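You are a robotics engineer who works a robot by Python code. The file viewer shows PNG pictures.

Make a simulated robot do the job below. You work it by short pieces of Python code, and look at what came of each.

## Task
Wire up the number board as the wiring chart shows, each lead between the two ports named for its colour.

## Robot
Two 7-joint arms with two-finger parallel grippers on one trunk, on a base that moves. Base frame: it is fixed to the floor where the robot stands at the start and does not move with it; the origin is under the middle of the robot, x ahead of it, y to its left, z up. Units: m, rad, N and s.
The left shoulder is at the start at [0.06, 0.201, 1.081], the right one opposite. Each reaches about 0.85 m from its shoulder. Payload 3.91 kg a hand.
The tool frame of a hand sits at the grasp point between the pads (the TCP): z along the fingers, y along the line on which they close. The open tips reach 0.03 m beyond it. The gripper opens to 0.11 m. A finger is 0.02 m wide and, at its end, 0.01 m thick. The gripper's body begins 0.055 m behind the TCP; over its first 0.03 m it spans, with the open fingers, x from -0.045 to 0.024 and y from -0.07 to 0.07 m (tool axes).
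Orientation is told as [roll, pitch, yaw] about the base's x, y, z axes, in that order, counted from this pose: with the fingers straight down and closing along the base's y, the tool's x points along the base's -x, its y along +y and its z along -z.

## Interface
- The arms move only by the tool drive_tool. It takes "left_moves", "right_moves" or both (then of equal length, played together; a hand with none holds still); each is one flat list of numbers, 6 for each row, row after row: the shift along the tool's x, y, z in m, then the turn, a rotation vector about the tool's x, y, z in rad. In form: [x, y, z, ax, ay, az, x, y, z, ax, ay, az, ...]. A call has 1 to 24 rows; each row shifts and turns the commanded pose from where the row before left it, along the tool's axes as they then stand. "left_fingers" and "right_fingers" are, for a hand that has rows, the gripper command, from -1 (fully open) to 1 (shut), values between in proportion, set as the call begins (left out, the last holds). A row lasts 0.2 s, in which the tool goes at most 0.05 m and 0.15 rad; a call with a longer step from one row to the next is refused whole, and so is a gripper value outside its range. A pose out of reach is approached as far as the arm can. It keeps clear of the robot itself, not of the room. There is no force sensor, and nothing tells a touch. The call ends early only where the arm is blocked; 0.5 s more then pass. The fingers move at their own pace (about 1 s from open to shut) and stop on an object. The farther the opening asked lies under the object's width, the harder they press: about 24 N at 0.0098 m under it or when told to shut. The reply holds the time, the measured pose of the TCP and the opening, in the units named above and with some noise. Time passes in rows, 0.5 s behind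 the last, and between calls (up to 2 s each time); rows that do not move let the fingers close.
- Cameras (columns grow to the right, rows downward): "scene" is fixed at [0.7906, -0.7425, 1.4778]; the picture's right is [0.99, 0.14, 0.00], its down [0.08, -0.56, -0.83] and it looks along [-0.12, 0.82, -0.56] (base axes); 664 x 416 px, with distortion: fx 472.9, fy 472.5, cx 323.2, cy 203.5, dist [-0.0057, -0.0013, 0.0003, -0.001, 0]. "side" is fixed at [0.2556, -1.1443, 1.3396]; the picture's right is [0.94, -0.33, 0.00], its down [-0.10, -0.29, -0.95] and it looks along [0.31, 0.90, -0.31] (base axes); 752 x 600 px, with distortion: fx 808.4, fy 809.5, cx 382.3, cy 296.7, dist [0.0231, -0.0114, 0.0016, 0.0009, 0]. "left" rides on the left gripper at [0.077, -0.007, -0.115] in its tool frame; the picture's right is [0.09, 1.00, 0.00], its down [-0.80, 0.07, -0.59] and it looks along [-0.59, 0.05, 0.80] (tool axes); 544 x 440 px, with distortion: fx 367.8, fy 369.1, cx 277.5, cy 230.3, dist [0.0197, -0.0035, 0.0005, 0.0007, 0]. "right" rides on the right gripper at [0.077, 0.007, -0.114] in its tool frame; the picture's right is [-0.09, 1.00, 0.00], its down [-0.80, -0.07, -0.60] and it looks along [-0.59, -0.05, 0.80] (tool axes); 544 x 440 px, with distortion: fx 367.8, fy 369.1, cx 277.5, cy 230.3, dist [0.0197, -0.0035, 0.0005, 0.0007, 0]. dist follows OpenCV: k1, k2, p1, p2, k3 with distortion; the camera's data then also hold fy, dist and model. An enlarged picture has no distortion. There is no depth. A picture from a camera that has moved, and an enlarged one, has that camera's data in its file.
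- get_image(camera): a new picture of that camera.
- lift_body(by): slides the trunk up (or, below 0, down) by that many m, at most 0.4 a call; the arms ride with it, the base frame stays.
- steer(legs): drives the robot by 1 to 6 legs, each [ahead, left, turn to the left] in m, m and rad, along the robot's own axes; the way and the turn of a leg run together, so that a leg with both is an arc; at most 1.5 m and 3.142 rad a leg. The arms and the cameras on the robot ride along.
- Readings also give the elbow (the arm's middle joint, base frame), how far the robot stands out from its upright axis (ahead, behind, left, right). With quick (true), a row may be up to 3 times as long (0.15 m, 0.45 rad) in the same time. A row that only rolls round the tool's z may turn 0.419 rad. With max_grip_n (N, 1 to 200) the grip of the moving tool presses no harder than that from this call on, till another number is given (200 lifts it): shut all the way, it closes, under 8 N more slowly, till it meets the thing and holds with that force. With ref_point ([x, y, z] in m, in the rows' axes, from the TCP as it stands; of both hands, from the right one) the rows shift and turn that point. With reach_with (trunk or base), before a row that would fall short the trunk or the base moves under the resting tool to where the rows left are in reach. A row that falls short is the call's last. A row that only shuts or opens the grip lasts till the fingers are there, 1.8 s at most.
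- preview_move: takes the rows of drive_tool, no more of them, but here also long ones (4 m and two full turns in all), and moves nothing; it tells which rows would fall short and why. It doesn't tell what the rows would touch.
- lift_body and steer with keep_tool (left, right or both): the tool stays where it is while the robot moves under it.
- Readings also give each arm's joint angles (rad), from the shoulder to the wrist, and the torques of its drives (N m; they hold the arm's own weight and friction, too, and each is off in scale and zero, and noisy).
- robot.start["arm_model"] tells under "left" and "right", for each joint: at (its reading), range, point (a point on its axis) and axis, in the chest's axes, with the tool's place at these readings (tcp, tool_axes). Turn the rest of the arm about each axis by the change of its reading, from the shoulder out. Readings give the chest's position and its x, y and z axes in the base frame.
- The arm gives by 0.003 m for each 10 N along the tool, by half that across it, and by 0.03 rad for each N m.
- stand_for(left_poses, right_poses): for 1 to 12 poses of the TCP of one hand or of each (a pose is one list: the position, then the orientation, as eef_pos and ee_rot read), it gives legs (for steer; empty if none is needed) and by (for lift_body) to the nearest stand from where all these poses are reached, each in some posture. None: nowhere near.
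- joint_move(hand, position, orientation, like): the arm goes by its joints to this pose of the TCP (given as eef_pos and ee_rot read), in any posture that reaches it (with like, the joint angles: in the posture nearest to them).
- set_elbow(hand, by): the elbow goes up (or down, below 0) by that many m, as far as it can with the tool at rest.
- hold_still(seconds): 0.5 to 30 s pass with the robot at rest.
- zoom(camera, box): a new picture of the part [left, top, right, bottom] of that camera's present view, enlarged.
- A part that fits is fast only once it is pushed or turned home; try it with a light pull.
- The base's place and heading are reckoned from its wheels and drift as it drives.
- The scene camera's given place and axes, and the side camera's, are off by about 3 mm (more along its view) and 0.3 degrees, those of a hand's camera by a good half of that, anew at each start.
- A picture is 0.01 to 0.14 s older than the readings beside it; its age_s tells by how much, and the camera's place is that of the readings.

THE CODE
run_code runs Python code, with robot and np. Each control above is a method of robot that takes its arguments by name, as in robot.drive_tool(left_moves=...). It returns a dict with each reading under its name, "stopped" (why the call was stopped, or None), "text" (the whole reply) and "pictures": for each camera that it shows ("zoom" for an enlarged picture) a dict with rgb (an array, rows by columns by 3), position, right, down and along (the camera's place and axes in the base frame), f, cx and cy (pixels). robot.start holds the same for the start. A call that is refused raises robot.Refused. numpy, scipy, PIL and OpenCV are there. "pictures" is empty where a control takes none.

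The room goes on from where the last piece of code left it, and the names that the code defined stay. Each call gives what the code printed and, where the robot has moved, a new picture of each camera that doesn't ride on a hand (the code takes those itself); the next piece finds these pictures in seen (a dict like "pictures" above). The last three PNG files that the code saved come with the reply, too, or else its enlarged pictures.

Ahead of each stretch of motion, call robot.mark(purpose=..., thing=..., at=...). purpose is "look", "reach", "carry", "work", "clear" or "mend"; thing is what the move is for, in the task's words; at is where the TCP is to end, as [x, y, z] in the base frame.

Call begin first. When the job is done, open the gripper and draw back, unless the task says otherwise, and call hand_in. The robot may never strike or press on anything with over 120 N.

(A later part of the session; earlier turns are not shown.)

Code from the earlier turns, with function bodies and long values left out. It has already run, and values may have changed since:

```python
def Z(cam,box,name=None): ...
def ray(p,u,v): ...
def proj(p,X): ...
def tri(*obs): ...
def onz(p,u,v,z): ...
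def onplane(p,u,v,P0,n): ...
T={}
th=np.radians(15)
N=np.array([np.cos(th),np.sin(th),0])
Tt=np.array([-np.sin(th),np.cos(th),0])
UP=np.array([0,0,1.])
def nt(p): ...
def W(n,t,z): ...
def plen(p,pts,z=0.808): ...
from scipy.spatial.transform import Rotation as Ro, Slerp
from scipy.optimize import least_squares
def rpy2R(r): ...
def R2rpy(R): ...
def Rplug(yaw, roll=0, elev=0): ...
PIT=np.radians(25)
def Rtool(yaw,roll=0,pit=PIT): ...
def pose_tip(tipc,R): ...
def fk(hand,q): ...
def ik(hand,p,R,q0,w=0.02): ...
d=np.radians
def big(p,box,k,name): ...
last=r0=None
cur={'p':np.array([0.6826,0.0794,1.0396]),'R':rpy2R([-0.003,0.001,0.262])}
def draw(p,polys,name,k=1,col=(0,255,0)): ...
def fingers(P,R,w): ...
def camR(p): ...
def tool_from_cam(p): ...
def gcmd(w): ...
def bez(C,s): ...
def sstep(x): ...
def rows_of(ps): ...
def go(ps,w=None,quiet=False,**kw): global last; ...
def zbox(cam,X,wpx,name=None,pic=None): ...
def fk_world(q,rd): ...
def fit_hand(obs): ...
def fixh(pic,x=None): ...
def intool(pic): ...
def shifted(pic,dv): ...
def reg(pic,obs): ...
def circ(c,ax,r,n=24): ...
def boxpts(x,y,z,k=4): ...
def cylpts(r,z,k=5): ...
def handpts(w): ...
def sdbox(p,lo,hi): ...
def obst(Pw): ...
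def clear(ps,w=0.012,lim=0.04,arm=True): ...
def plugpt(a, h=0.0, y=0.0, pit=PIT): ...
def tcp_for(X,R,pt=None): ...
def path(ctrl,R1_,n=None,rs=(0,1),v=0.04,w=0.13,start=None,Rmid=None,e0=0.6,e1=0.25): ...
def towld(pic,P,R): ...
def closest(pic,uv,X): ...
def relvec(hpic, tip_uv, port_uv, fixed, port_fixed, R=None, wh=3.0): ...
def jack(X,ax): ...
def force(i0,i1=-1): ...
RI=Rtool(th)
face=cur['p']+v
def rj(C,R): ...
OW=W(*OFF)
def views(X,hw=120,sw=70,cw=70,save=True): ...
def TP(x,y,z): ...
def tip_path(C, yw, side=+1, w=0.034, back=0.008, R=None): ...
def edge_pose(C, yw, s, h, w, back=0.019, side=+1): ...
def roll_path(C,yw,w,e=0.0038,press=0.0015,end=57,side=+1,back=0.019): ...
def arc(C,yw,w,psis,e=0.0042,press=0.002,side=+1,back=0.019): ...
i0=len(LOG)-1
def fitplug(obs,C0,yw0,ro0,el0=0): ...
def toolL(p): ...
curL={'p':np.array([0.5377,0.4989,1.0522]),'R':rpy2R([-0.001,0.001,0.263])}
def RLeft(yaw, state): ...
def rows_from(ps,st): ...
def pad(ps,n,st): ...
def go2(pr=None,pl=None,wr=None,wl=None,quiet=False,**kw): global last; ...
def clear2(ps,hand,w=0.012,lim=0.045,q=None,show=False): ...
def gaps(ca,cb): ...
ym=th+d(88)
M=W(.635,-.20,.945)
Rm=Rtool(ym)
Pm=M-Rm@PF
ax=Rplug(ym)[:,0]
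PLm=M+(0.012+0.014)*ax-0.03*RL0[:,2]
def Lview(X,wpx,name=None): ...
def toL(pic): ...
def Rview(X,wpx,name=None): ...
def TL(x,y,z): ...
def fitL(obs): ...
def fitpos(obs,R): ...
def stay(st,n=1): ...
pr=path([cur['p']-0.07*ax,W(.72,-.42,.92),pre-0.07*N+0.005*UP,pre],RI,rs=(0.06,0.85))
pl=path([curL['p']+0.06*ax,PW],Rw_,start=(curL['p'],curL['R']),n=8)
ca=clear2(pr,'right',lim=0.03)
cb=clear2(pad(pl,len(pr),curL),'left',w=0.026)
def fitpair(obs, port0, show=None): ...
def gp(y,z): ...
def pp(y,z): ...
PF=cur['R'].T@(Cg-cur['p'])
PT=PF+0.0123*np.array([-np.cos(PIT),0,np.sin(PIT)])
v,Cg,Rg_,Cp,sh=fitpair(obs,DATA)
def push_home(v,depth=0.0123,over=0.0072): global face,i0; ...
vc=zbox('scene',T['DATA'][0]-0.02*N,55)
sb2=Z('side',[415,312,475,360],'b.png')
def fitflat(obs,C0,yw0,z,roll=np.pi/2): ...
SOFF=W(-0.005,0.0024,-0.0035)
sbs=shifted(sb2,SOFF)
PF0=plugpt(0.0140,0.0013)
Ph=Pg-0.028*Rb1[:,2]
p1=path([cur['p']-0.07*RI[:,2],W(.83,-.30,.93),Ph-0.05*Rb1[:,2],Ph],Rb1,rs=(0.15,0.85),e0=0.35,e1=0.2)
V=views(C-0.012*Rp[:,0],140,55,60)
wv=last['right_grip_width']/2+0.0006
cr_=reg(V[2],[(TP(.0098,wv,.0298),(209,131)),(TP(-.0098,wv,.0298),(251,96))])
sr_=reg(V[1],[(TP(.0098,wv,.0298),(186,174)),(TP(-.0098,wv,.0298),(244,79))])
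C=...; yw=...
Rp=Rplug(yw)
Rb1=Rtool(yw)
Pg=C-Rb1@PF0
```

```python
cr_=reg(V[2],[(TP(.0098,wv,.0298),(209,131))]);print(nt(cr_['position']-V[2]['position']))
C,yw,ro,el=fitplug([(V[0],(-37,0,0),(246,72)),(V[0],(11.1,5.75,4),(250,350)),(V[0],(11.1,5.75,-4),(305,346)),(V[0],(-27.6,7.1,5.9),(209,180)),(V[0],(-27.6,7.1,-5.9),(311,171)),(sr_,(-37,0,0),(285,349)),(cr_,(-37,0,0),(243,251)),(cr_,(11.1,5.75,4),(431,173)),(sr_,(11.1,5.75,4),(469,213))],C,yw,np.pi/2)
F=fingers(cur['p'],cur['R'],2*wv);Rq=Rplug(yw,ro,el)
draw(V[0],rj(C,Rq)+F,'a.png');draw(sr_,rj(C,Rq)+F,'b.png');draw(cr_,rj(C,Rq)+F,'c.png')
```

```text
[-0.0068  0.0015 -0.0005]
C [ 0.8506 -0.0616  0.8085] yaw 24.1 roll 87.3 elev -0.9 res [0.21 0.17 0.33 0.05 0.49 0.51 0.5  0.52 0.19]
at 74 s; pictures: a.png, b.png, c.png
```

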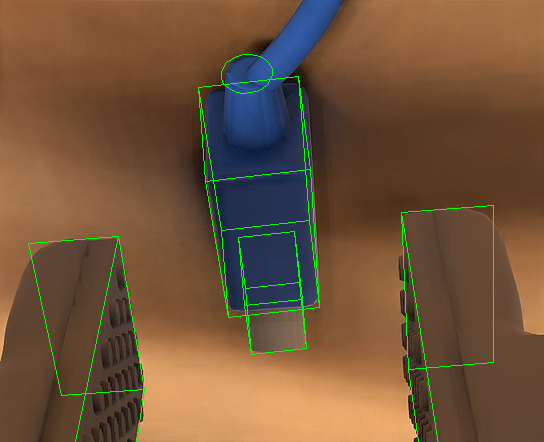

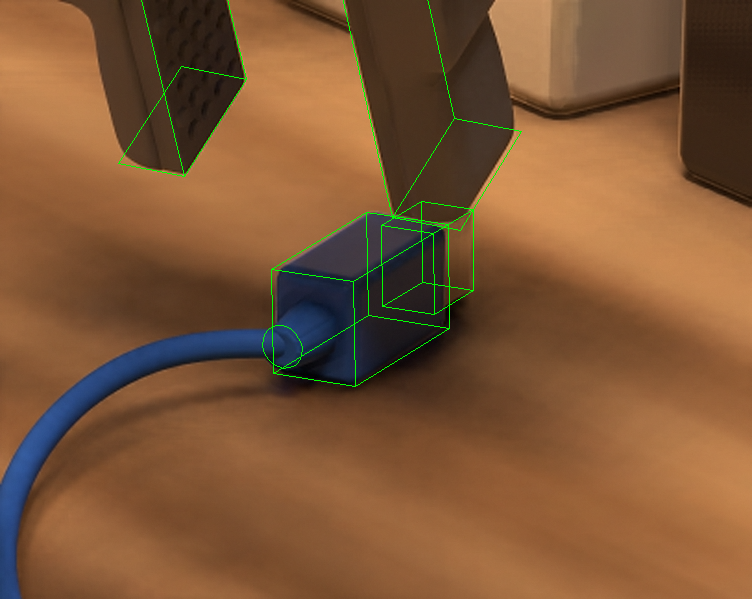

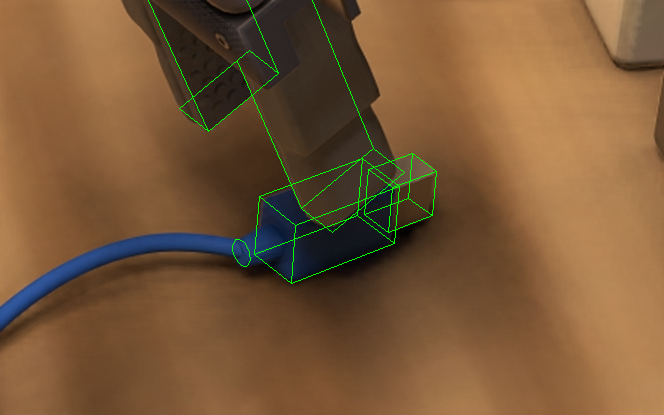

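```python
C[2]=0.8089
Rp=Rplug(yw);Rb1=Rtool(yw);Pg=C-Rb1@PF0
go2(path([Pg],Rb1,n=3),quiet=True);go2(stay(cur),wr=0)
PF=PF0.copy();Pm=M-Rm@PF
vr=Rview(C-0.01*Rp[:,0],110,'a.png');vc=zbox('scene',C-OW,60,'b.png')
pr=path([Pg+0.06*UP-0.02*Rp[:,0],Pm-0.03*Tt+0.08*N,Pm],Rm,rs=(0.08,0.95))
PLm=M+(0.012+0.012)*ax-0.03*curL['R'][:,2]+W(0.0005,0,0.0005)
pl=stay(curL,3)+path([PLm+0.07*ax,PLm],curL['R'],start=(curL['p'],curL['R']),n=len(pr)-3)
print(len(pr));ca=clear2(pr,'right');cb=clear2(pl,'left',w=0.026);print(gaps(ca,cb))
print(robot.preview_move(right_moves=rows_from(pr,cur),left_moves=rows_from(pl,curL))['text'])
```

```text
right t 76.1 tip [ 0.8392 -0.0694  0.8064] err [ 1.5 -2.  -1.1] [-3.8  4.1 -3.3] w 0.0122 q [-0.133, 1.061, 0.119, 1.539, -1.101, 0.36, 0.696] elbow [ 0.595 -0.255  1.246]
left t 76.1 tip [ 0.5991 -0.0597  0.9492] err [-0.8  0.3 -0.8] [-0.2  2.8 -3.5] w 0.0255 q [0.417, 1.012, 0.281, 2.07, 1.182, 1.025, 0.187] elbow [0.565 0.339 1.208]
11
right {('finger', 'table'): (0.0253, 0)} q end [ 1.03  0.62  1.15  2.02 -0.61  0.92 -1.11] max step 0.25 elbow [ 0.4  -0.49  1.28]
left {} q end [0.19 1.2  0.42 1.88 1.4  0.84 0.17] max step 0.03 elbow [0.61 0.27 1.18]
[0.073, 0.091, 0.091, 0.086, 0.075, 0.07, 0.075, 0.061, 0.049, 0.04, 0.029]
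every row is in reach
at 76 s; pictures: scene, side, a.png, b.png
```

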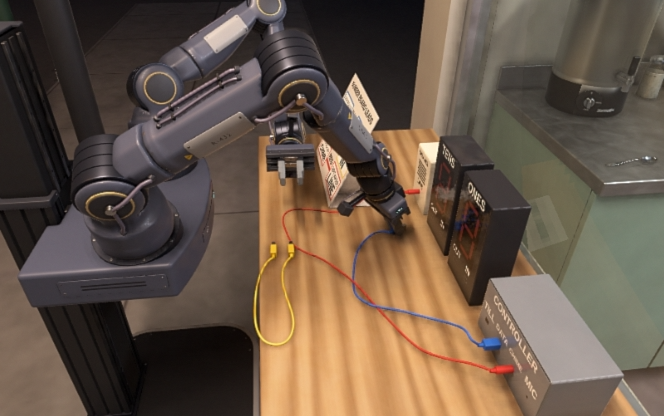

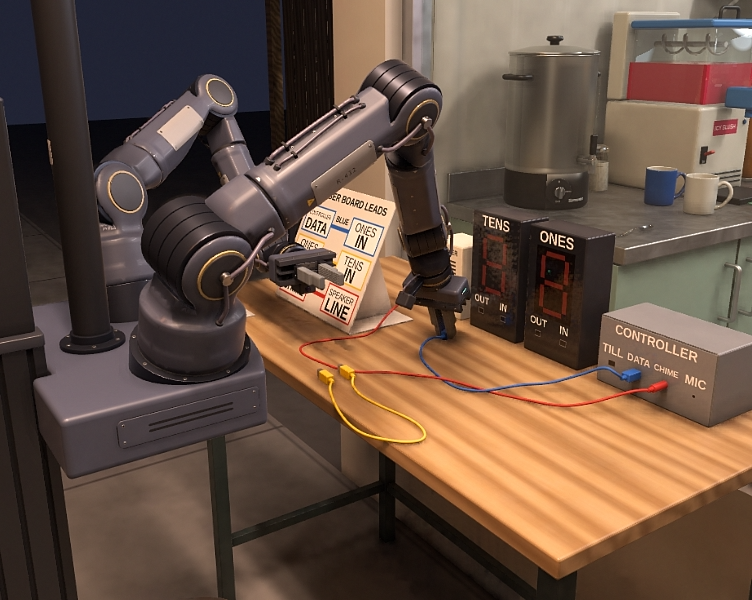

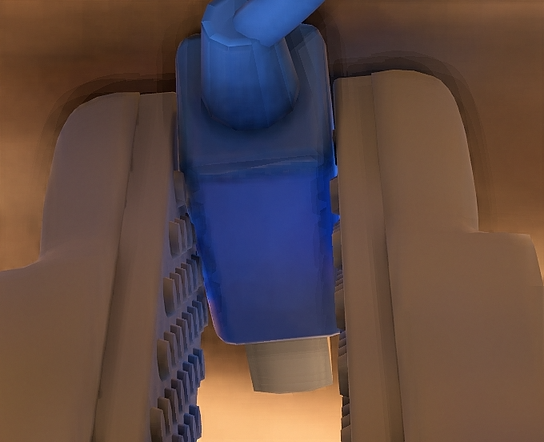

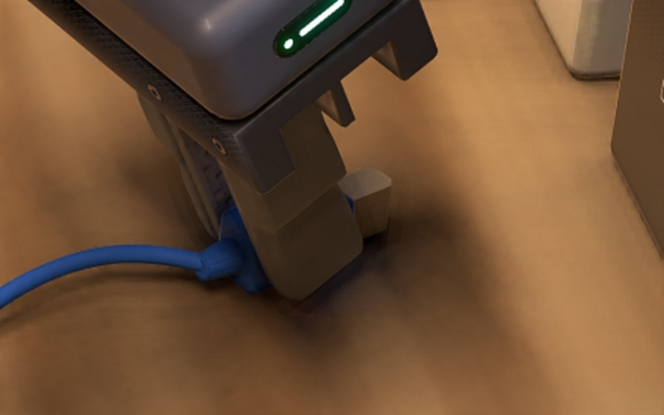

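```python
pr=path([Pg+0.06*UP-0.02*Rp[:,0],Pm-0.03*Tt+0.08*N,Pm],Rm,rs=(0.08,0.95),n=13)
pl=stay(curL,5)+path([PLm+0.07*ax,PLm],curL['R'],start=(curL['p'],curL['R']),n=8)
robot.mark(purpose='carry',thing='blue lead, plug to the left hand for a quarter turn',at=list(Pm))
go2(pr,pl)
vl=Lview(M+0.015*ax,130,'a.png');vr=Rview(M+0.005*ax,130,'b.png');vs=zbox('side',M+0.012*ax-OW,70,'c.png')
```

```text
right t 79.3 tip [ 0.6341 -0.2148  0.9428] err [-0.5 -0.9 -1. ] [ 3.6 -1.  -6.1] w 0.0122 q [1.035, 0.623, 1.147, 2.023, -0.616, 0.908, -1.105] elbow [ 0.402 -0.488  1.281]
left t 79.3 tip [ 0.6347 -0.1757  0.9447] err [-1.5  0.3 -0.8] [ 0.4  2.8 -3.5] w 0.0255 q [0.197, 1.21, 0.421, 1.878, 1.391, 0.843, 0.173] elbow [0.611 0.268 1.172]
at 79 s; pictures: scene, side, a.png, b.png, c.png
```

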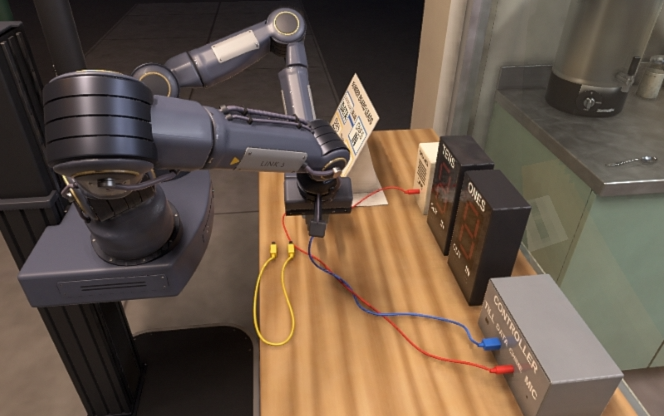

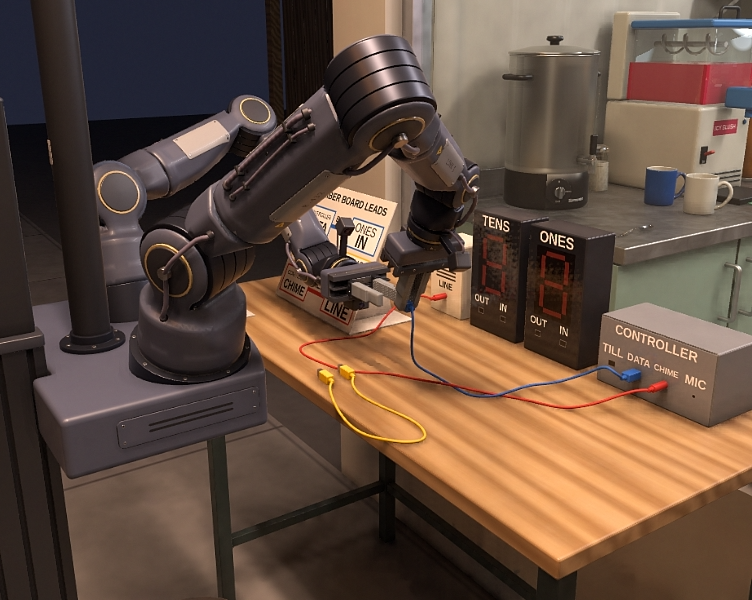

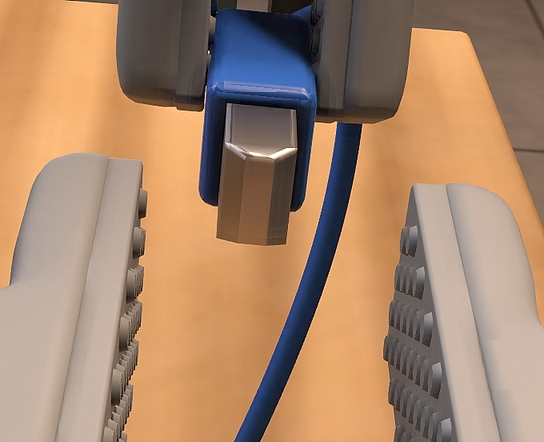

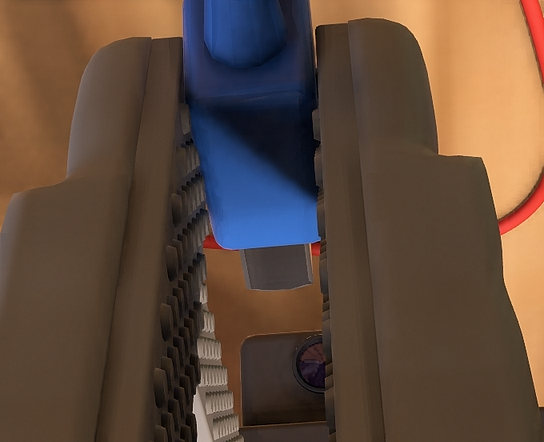

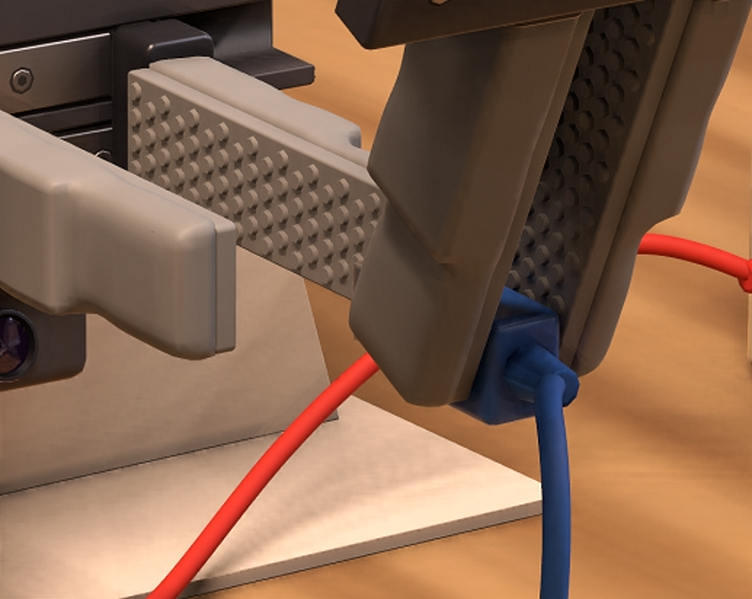

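```python
wl=last['left_grip_width']/2+0.0006
sl_=reg(vs,[(TL(.0098,wl,.0298),(235,223)),(TL(-.0098,wl,.0298),(235,349))]);print(nt(sl_['position']-vs['position']))
Rq=Rplug(ym,np.pi/2)
CL=fitpos([(vl,(11.1,5.75,4),(225,146)),(vl,(11.1,5.75,-4),(297,150)),(vl,(11.1,-5.75,4),(217,238)),(vl,(11.1,-5.75,-4),(286,243)),(sl_,(-37,0,0),(560,388)),(sl_,(-37,0,0),(560,388))],Rq)
c=curL['R'].T@(CL-curL['p']);print((c*1e3).round(1),nt(CL))
draw(vl,rj(CL,Rq)+fingers(curL['p'],curL['R'],2*wl),'t.png')
assert abs(c[0])<0.003 and abs(c[1])<0.003 and abs(c[2]-0.054)<0.003
tgt=curL['p']+curL['R']@(c-np.array([0,0,0.0322]))
robot.mark(purpose='reach',thing='blue lead, metal tip of the plug',at=list(tgt))
go2(pl=path([tgt],curL['R'],start=(curL['p'],curL['R']),n=3),quiet=True)
go2(pl=stay(curL),wl=0)
vl=Lview(M+0.005*ax,130,'a.png');vr=Rview(M+0.005*ax,130,'b.png');vs=zbox('side',M+0.005*ax-OW,70,'c.png')
```

```text
[-0.0034  0.0011 -0.0032]
res mm [0.17, 0.1, 0.11, 0.24, 0.14, 0.14]
[-0.2 -1.3 55.8] [ 0.6367 -0.2019  0.9453]
right t 81.3 tip [ 0.6339 -0.215   0.9429] err [-0.6 -1.1 -0.9] [ 3.7  0.8 -6.3] w 0.0122 q [1.035, 0.623, 1.147, 2.023, -0.618, 0.908, -1.105] elbow [ 0.401 -0.487  1.283]
left t 81.3 tip [ 0.6368 -0.1999  0.9447] err [ 0.1 -0.2 -0.6] [ 0.9  3.7 -5.5] w 0.007 q [0.145, 1.241, 0.436, 1.848, 1.445, 0.817, 0.152] elbow [0.616 0.248 1.168]
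at 81 s; pictures: scene, side, a.png, b.png, c.png
```

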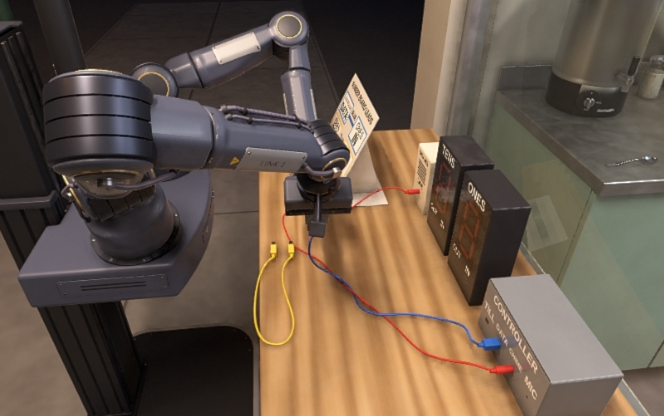

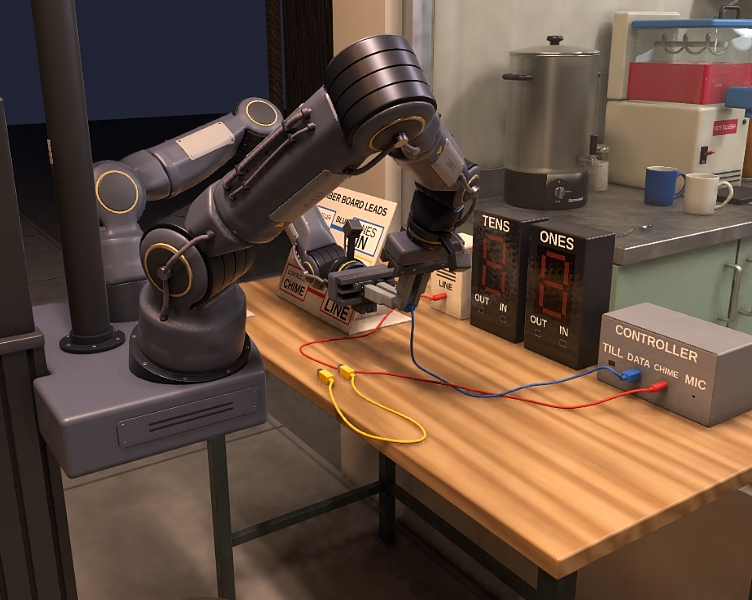

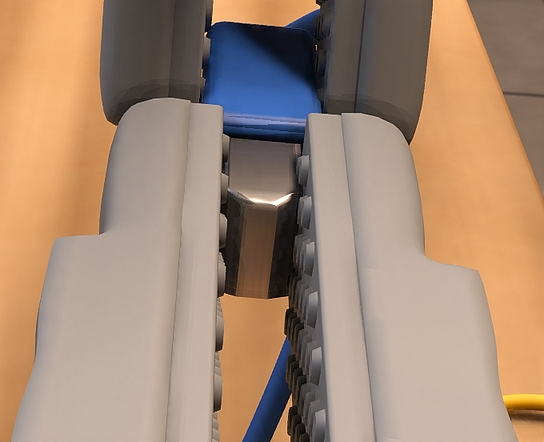

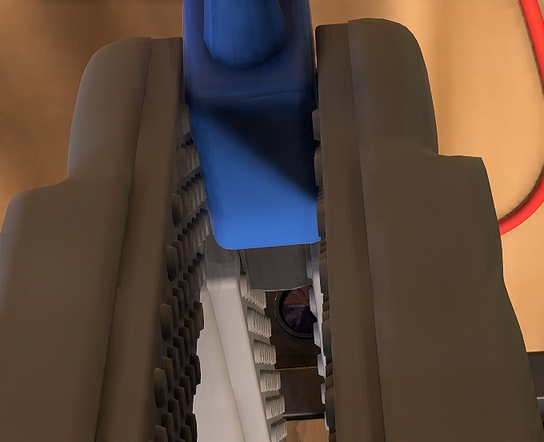

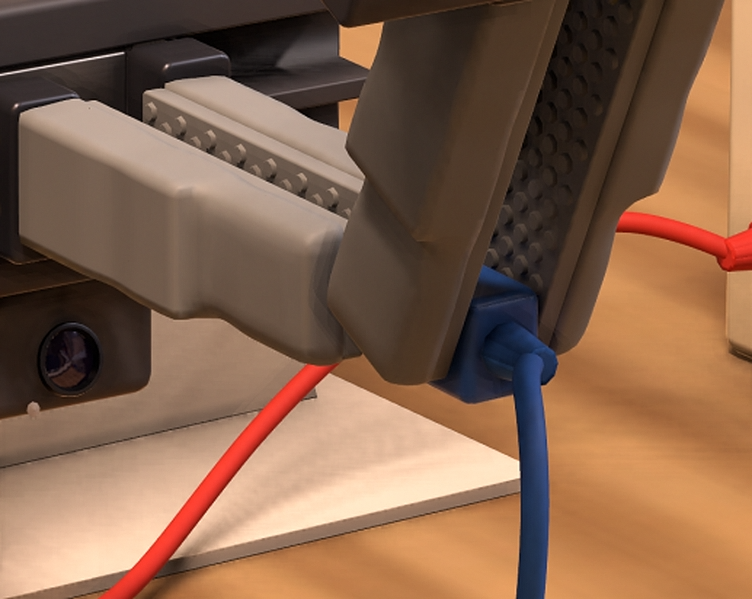

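```python
def turn_left(state,shift):
    go2(pr=stay(cur),wr=0.027,quiet=True)
    R1_=RLeft(ym,state);sl=Slerp([0,1],Ro.from_matrix([curL['R'],R1_]));S=(0.14,0.38,0.63,0.87,1)
    go2(pr=[(cur['p']+shift*s,cur['R']) for s in S],pl=[(curL['p'],sl(s).as_matrix()) for s in S])
robot.mark(purpose='work',thing='blue lead, turn the plug a quarter to suit the port',at=list(curL['p']))
turn_left(0,-0.002*ax-0.001*UP)
vl=Lview(M+0.005*ax,130,'a.png');vr=Rview(M-0.01*ax,130,'b.png');vs=zbox('side',M+0.005*ax-OW,70,'c.png')
```

```text
right t 84.2 tip [ 0.6336 -0.2179  0.9418] err [-0.8 -2.  -1. ] [ 3.8  2.6 -5.4] w 0.027 q [1.04, 0.623, 1.148, 2.021, -0.614, 0.911, -1.11] elbow [ 0.403 -0.49   1.28 ]
left t 84.2 tip [ 0.6365 -0.2005  0.9449] err [-0.4 -0.8 -0.4] [0.9 2.  4.1] w 0.007 q [0.223, 1.278, 0.534, 1.85, 1.377, 0.724, -1.405] elbow [0.618 0.269 1.147]
at 84 s; pictures: scene, side, a.png, b.png, c.png
```

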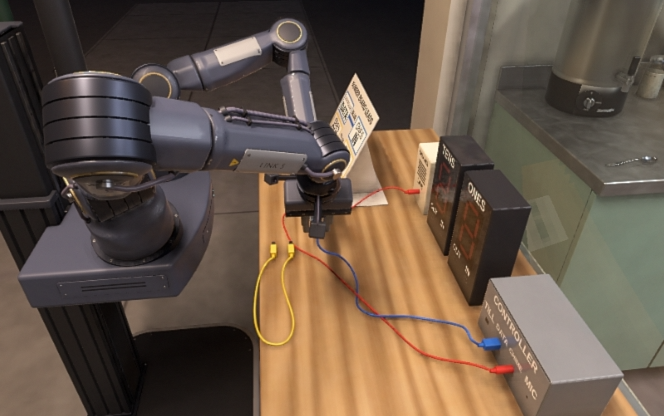

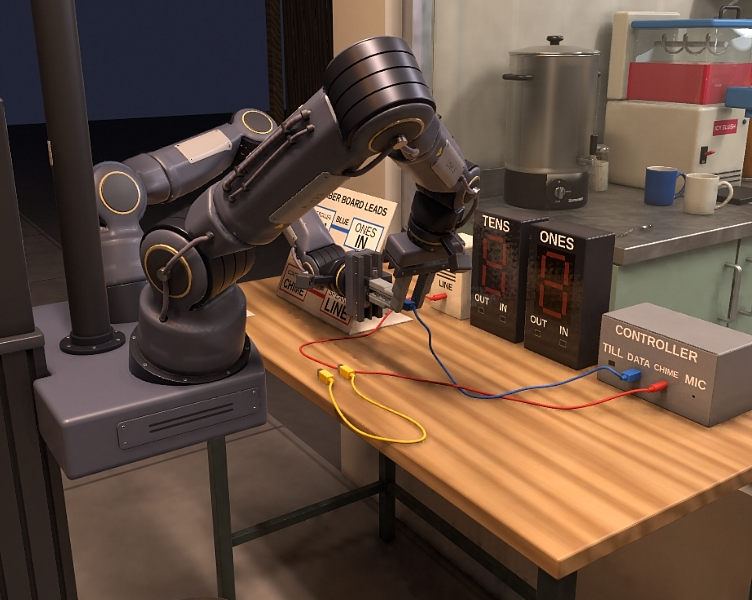

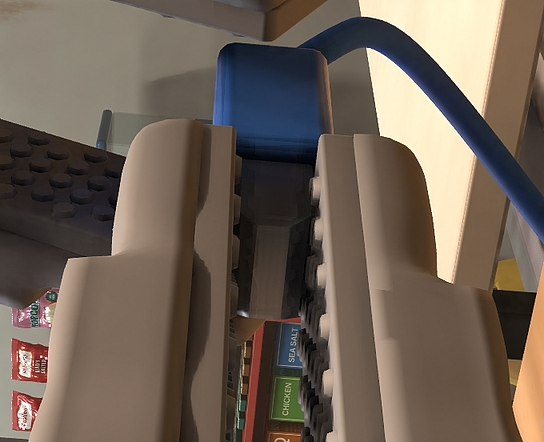

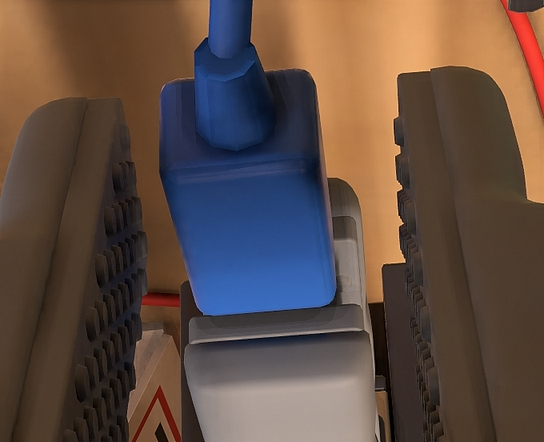

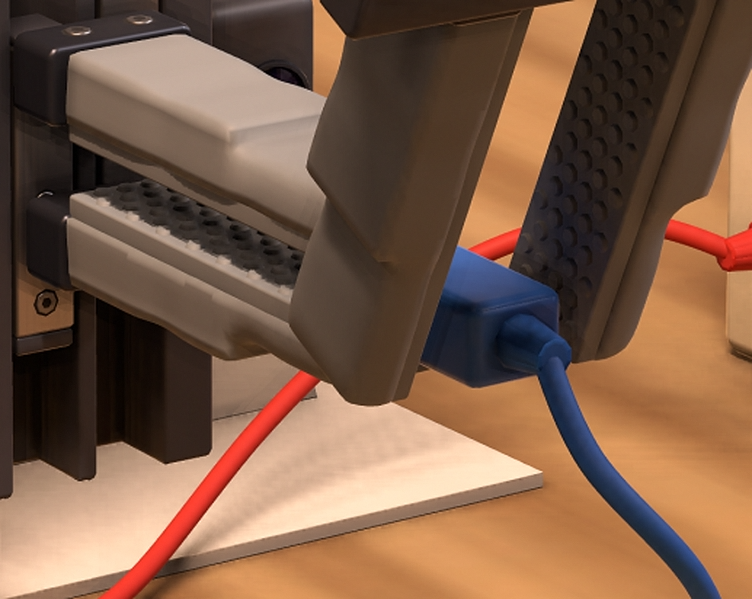

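```python
wv=last['right_grip_width']/2+0.0006
vs_=reg(vs,[(TP(.0098,-wv,.0298),(572,362))]);print(nt(vs_['position']-vs['position']))
obs=[(vr,(-37,0,0),(225,58)),(vr,(-27.6,-7.1,5.9),(162,175)),(vr,(-27.6,7.1,5.9),(322,162)),(vr,(-.4,-7.1,5.9),(200,314)),(vr,(-.4,7.1,5.9),(335,302)),(vr,(-27.6,-7.1,-5.9),(163,86)),(vr,(-27.6,7.1,-5.9),(313,72)),(vs_,(-37,0,0),(555,355)),(vs_,(-27.6,7.1,-5.9),(473,386))]
Cq,yq,rq,eq=fitplug(obs,M,ym,0);c=cur['R'].T@(Cq-cur['p']);print(c,'a,h',-c[0]*np.cos(PIT)+(c[2]-.03)*np.sin(PIT),-c[0]*np.sin(PIT)-(c[2]-.03)*np.cos(PIT))
robot.mark(purpose='reach',thing='blue lead, plug for ONES IN',at=list(cur['p']))
go2(pr=stay(cur),wr=0,quiet=True);print(last['right_grip_width'])
assert 0.0135<last['right_grip_width']<0.0165
robot.mark(purpose='clear',thing='blue lead, metal tip of the plug',at=list(curL['p']))
go2(pl=stay(curL),wl=0.026,quiet=True)
PF=c*np.array([1,0,1]);PT=PF+0.0123*np.array([-np.cos(PIT),0,np.sin(PIT)])
OIN=W(0.9184,-0.2803,0.8417);pre=tcp_for(OIN-0.014*N,RI)
pr=path([cur['p']-0.06*ax,W(.73,-.30,.93),pre-0.06*N+0.005*UP,pre],RI,rs=(0.08,0.9))
M2=W(.61,-.075,.93);PW=M2+0.028*ax-0.03*curL['R'][:,2]
pl=path([curL['p']+0.06*ax,PW],curL['R'],start=(curL['p'],curL['R']),n=7)
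print(len(pr));ca=clear2(pr,'right',lim=0.03);cb=clear2(pad(pl,len(pr),curL),'left',w=0.026);print(gaps(ca,cb))
tx=robot.preview_move(right_moves=rows_from(pr,cur),left_moves=rows_from(pad(pl,len(pr),curL),curL))['text'];print(tx)
assert 'every row' in tx and min(gaps(ca,cb))>0.025
robot.mark(purpose='carry',thing='blue lead, plug to ONES IN',at=list(pre))
go2(pr,pl)
vr=Rview(cur['p']+cur['R']@PT+0.004*N,80,'a.png');vs=zbox('side',T['O_IN'][0]-0.02*N,60,'b.png');vc=zbox('scene',T['O_IN'][0]-0.02*N,55,'c.png')
```

```text
[-0.0055  0.0023 -0.0041]
C [ 0.6366 -0.2008  0.945 ] yaw 88.5 roll -0.5 elev -1.4 res [0.23 0.59 0.77 0.59 0.55 0.73 0.81 0.42 0.17]
[-0.0148 -0.0016  0.0343] a,h 0.01522411733258679 0.0023267402480617976
0.015
15
right {} q end [ 0.19  0.89  0.12  1.49 -0.95  0.43  0.6 ] max step 0.2 elbow [ 0.56 -0.35  1.26]
left {} q end [ 0.5   1.07  0.33  2.    1.08  1.   -1.33] max step 0.05 elbow [0.56 0.36 1.18]
[0.053, 0.089, 0.123, 0.157, 0.176, 0.195, 0.206, 0.209, 0.214, 0.215, 0.214, 0.217, 0.215, 0.215, 0.22]
every row is in reach
right t 89.2 tip [ 0.8776 -0.281   0.8388] err [ 0.8 -0.8 -0.6] [ 3.6  3.3 -4.1] w 0.015 q [0.19, 0.895, 0.115, 1.482, -0.934, 0.428, 0.585] elbow [ 0.563 -0.353  1.261]
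left t 89.2 tip [ 0.6106 -0.0478  0.929 ] err [-0.3 -0.8 -1.1] [-2.   5.1 -2.9] w 0.026 q [0.515, 1.082, 0.34, 2.002, 1.066, 0.986, -1.33] elbow [0.559 0.364 1.182]
at 89 s; pictures: scene, side, a.png, b.png, c.png
```

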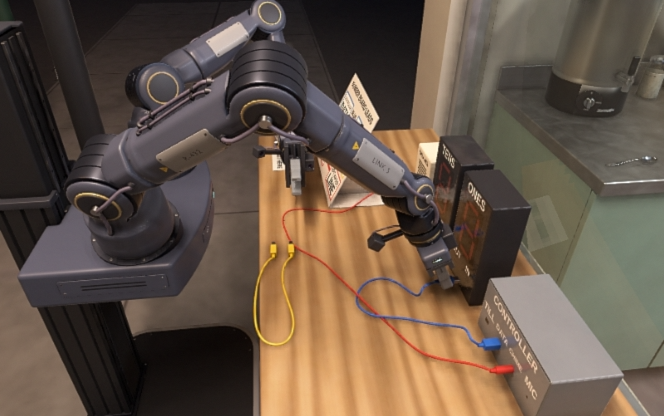

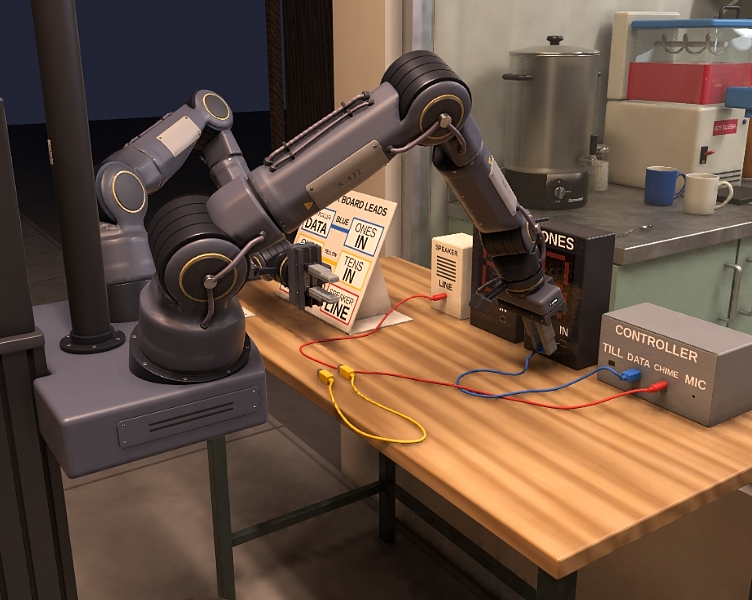

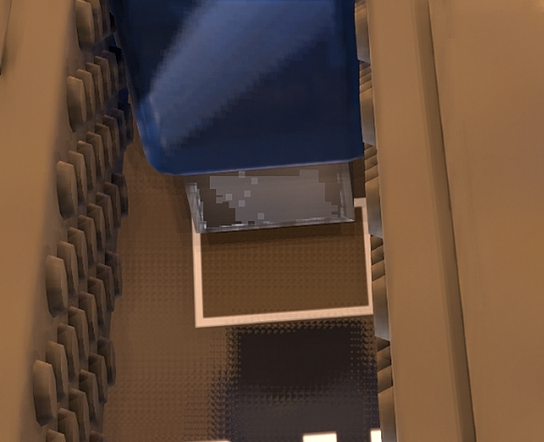

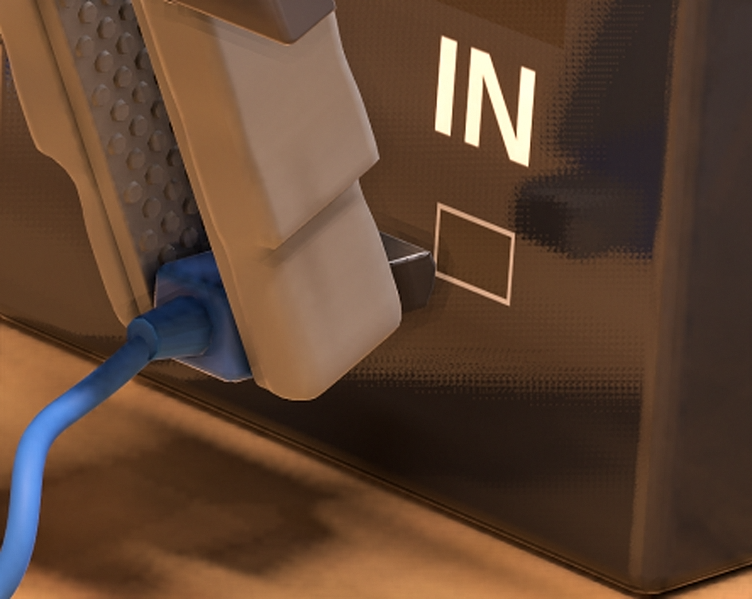

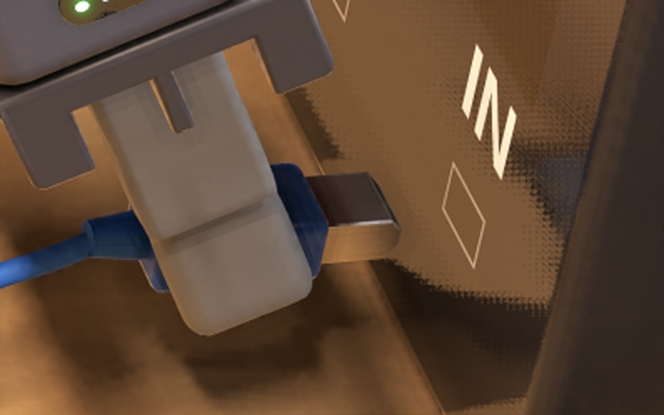

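```python
obs=[('h',vr,'g',gp(-1,1),(195,232)),('h',vr,'g',gp(1,1),(354,220)),('h',vr,'p',pp(-1,1),(196,327)),('h',vr,'p',pp(1,-1),(366,198)),
('c',vc,'g',gp(-1,1),(392,222)),('c',vc,'g',gp(-1,-1),(385,258)),('c',vc,'g',gp(1,1),(366,172)),('c',vc,'p',pp(1,1),(453,162)),('c',vc,'p',pp(-1,1),(486,222)),('c',vc,'p',pp(-1,-1),(474,269)),('c',vc,'p',pp(1,-1),(442,208)),
('s',vs,'g',gp(-1,1),(429,252)),('s',vs,'g',gp(-1,-1),(426,305)),('s',vs,'g',(-37,0,0),(143,339)),('s',vs,'p',pp(1,1),(438,202)),('s',vs,'p',pp(-1,1),(516,233)),('s',vs,'p',pp(-1,-1),(511,306)),('s',vs,'p',pp(1,-1),(434,275))]
v,Cg,Rg_,Cp,sh=fitpair(obs,OIN)
PF=cur['R'].T@(Cg-cur['p']);PT=PF+0.0123*np.array([-np.cos(PIT),0,np.sin(PIT)])
assert np.linalg.norm(v-N*(v@N))<0.003
go2(path([cur['p']+v-0.008*N,cur['p']+v-0.002*N],RI,n=3))
vr=Rview(cur['p']+cur['R']@PT,80,'a.png');vs=zbox('side',T['O_IN'][0]-0.02*N,60,'b.png');vc=zbox('scene',T['O_IN'][0]-0.02*N,55,'c.png')
```

```text
port-tip mm [13.53 -0.31 -1.31] yaw,roll,elev deg [ 0.6  0.  -0.3] plug shift [-0.8  0.1 -0.1] res [0.6 0.6 0.9 0.8 0.5 0.4 0.3 0.2 0.8 0.2 0.8 0.7 0.7 1.1 1.  0.3 0.7 0.5]
right t 90.1 tip [ 0.8889 -0.281   0.8347] err [ 0.6 -0.4 -3.3] [ 0.9  4.3 -3.4] w 0.015 q [0.197, 0.925, 0.131, 1.431, -0.92, 0.45, 0.557] elbow [ 0.569 -0.354  1.251]
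left t 90.1 tip [ 0.6107 -0.0478  0.929 ] err [-0.2 -0.8 -1.1] [-2.   5.1 -2.9] w 0.026 q [0.515, 1.082, 0.34, 2.002, 1.066, 0.986, -1.33] elbow [0.559 0.364 1.182]
at 90 s; pictures: scene, side, a.png, b.png, c.png
```

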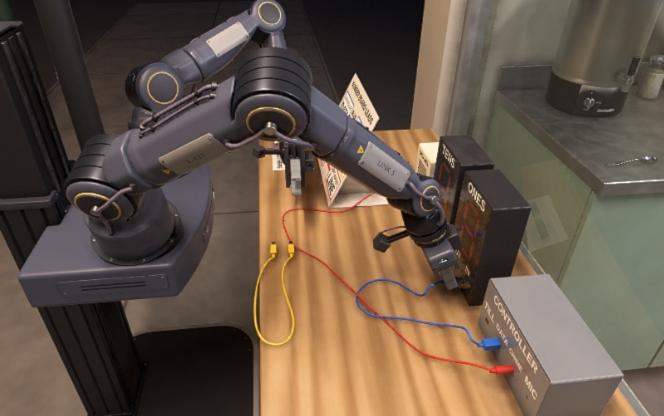

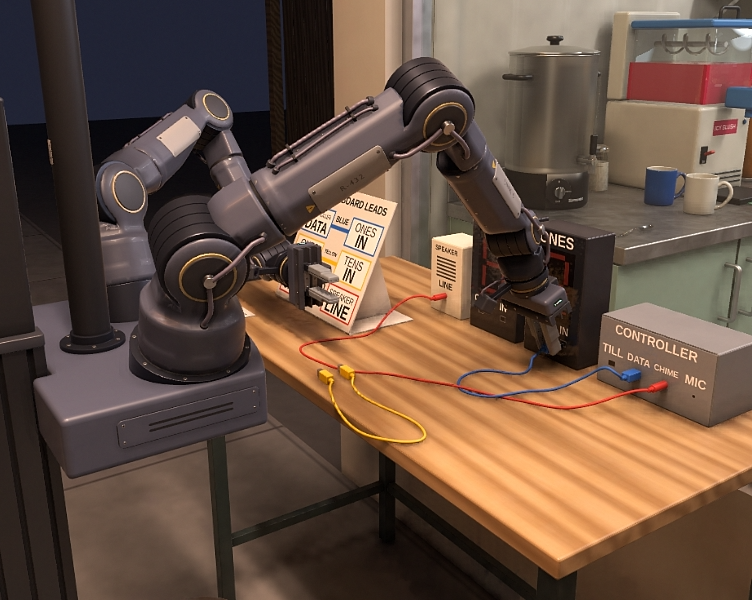

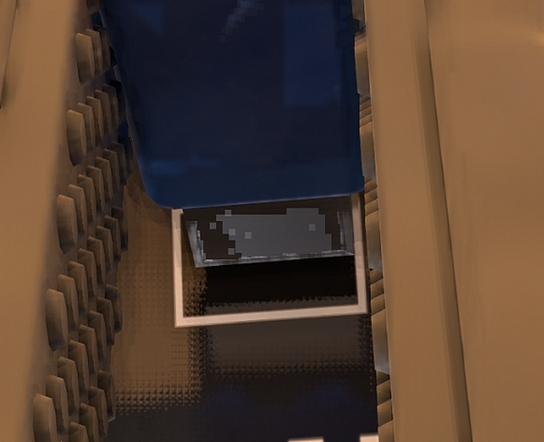

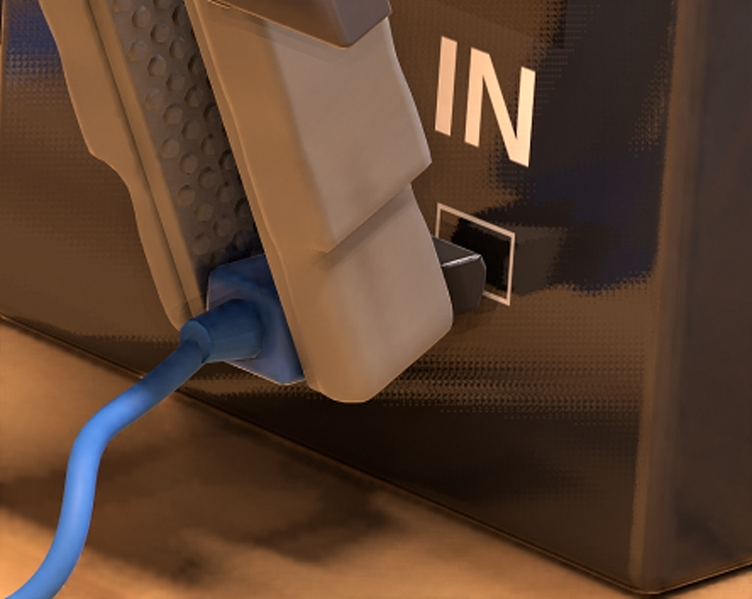

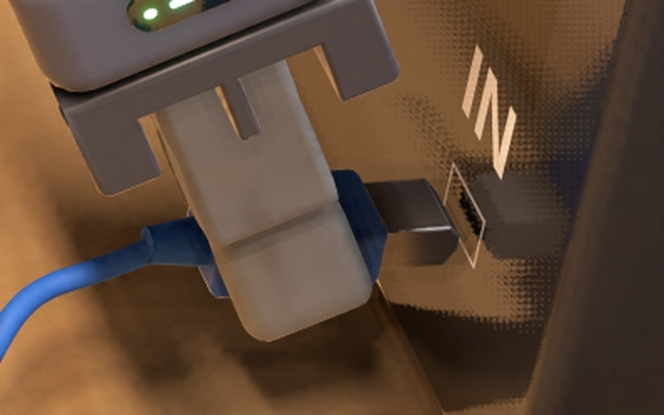

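```python
PORT_C=[('c',vc,'p',pp(1,1),(453,162)),('c',vc,'p',pp(-1,1),(486,222)),('c',vc,'p',pp(-1,-1),(474,269)),('s',vs,'p',pp(1,1),(438,202)),('s',vs,'p',pp(-1,1),(516,233)),('s',vs,'p',pp(-1,-1),(511,306))]
obs=[('h',vr,'g',gp(-1,1),(195,267)),('h',vr,'g',gp(1,1),(354,254)),('h',vr,'p',pp(-1,1),(176,327)),('h',vr,'p',pp(1,1),(367,313)),
('c',vc,'g',gp(-1,1),(452,228)),('c',vc,'g',gp(-1,-1),(445,264)),('c',vc,'g',gp(1,1),(426,179)),
('s',vs,'g',gp(-1,1),(480,255)),('s',vs,'g',gp(-1,-1),(477,308)),('s',vs,'g',(-37,0,0),(195,342))]+PORT_C
v,Cg,Rg_,Cp,sh=fitpair(obs,OIN)
lat=v-N*(v@N)
go2(path([cur['p']+lat+0.0005*N],RI,n=2))
vr=Rview(cur['p']+cur['R']@PT,80,'a.png');vs=zbox('side',T['O_IN'][0]-0.02*N,60,'b.png');vc=zbox('scene',T['O_IN'][0]-0.02*N,55,'c.png')
```

```text
port-tip mm [ 3.05 -0.67  1.41] yaw,roll,elev deg [ 0.4 -0.  -0.1] plug shift [-0.6  0.1  0.4] res [0.5 0.4 1.1 1.2 0.4 0.5 0.3 1.  0.5 0.8 0.3 0.5 0.2 1.  0.4 0.7]
right t 90.7 tip [ 0.8887 -0.2826  0.8385] err [-0.1 -1.3 -1. ] [ 0.9  2.3 -3.4] w 0.015 q [0.199, 0.92, 0.133, 1.433, -0.918, 0.45, 0.555] elbow [ 0.566 -0.355  1.253]
left t 90.7 tip [ 0.6106 -0.0478  0.929 ] err [-0.3 -0.8 -1.1] [-2.   5.1 -2.9] w 0.026 q [0.515, 1.082, 0.34, 2.002, 1.065, 0.986, -1.328] elbow [0.559 0.364 1.182]
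at 91 s; pictures: scene, side, a.png, b.png, c.png
```

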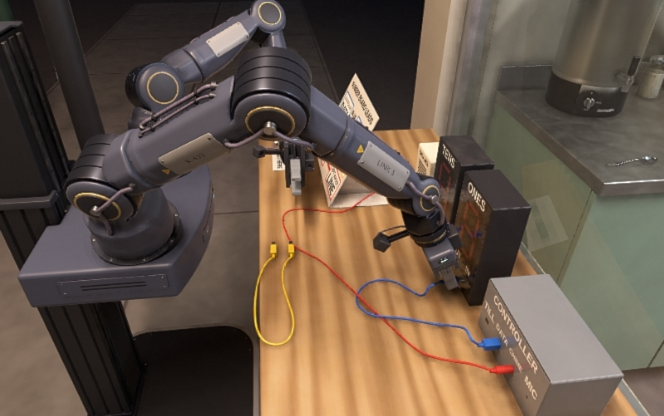

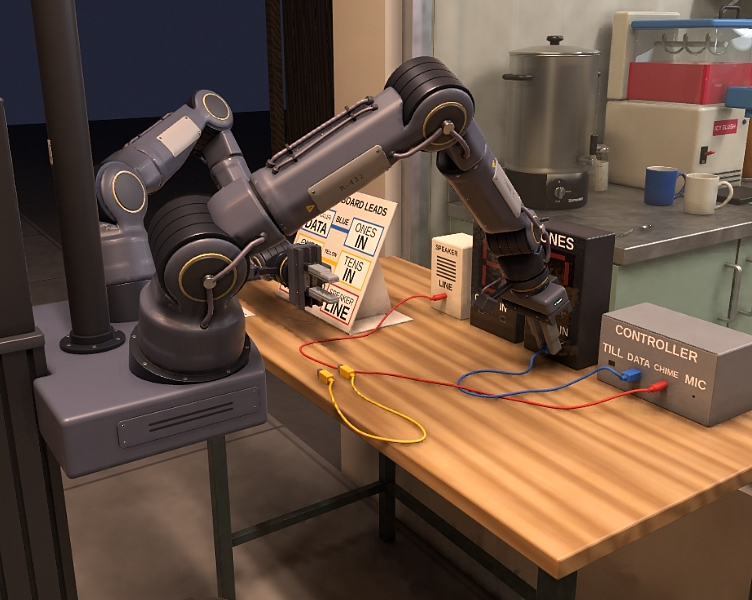

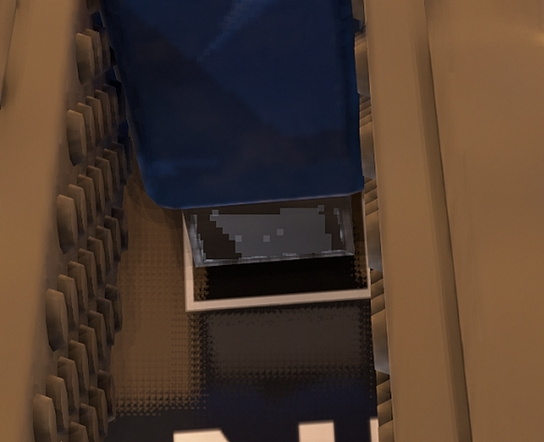

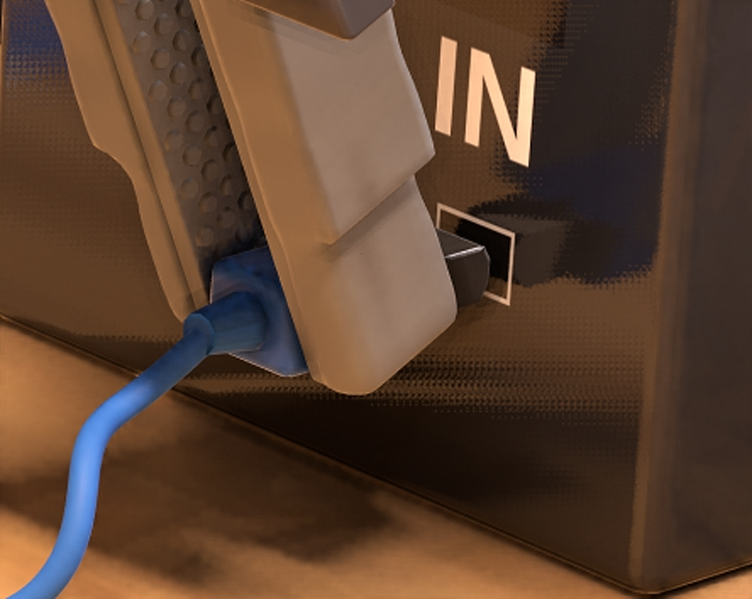

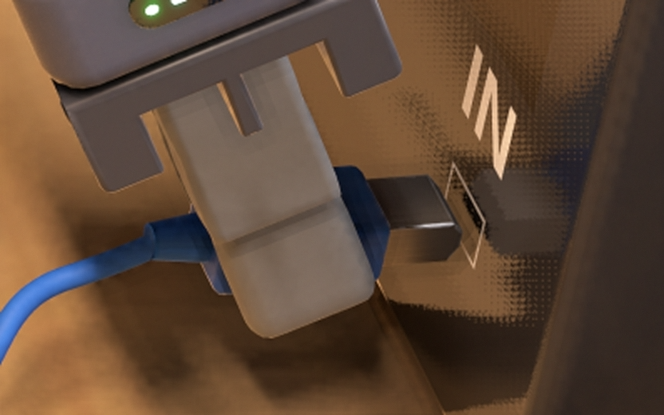

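```python
obs=[('h',vr,'g',gp(-1,1),(195,267)),('h',vr,'g',gp(1,1),(354,254)),('h',vr,'p',pp(-1,1),(186,312)),
('c',vc,'g',gp(-1,1),(455,224)),('c',vc,'g',gp(-1,-1),(448,260)),('c',vc,'g',gp(1,1),(429,175)),
('s',vs,'g',gp(-1,1),(484,248)),('s',vs,'g',gp(-1,-1),(481,301)),('s',vs,'g',(-37,0,0),(199,334))]+PORT_C
v,Cg,Rg_,Cp,sh=fitpair(obs,OIN)
assert np.linalg.norm(v-N*(v@N))<0.001
robot.mark(purpose='work',thing='blue lead, plug into ONES IN',at=list(cur['p']+v+0.0123*N))
push_home(v)
vr=Rview(cur['p']+cur['R']@PT,80,'a.png');vs=zbox('side',T['O_IN'][0]-0.02*N,60);vc=zbox('scene',T['O_IN'][0]-0.02*N,55)
draw(shifted(vs,sh['s']),rj(Cp,Rplug(th)),'b.png');draw(shifted(vc,sh['c']),rj(Cp,Rplug(th))[:6],'c.png')
```

```text
port-tip mm [ 3.04 -0.11  0.18] yaw,roll,elev deg [ 0.5 -0.  -0.2] plug shift [-0.2  0.1  0.2] res [0.6 0.5 0.1 0.3 0.7 0.1 1.1 0.4 0.8 0.4 0.6 0.1 1.  0.4 0.6]
F [ 4.9 -0.5 -0.5]
right t 92.8 tip [ 0.9041 -0.281   0.8381] err [-6.8  0.4 -1.3] [ 3.7 19.3 -2.1] w 0.015 q [0.216, 0.965, 0.176, 1.337, -0.88, 0.524, 0.485] elbow [ 0.571 -0.355  1.24 ]
left t 92.8 tip [ 0.6087 -0.0466  0.9298] err [-2.1  0.4 -0.3] [-2.1  3.1 -2.9] w 0.026 q [0.515, 1.08, 0.34, 2.002, 1.066, 0.988, -1.328] elbow [0.562 0.358 1.178]
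F [16.9 -1.5 -1.9]
at 93 s; pictures: scene, side, a.png, b.png, c.png
```

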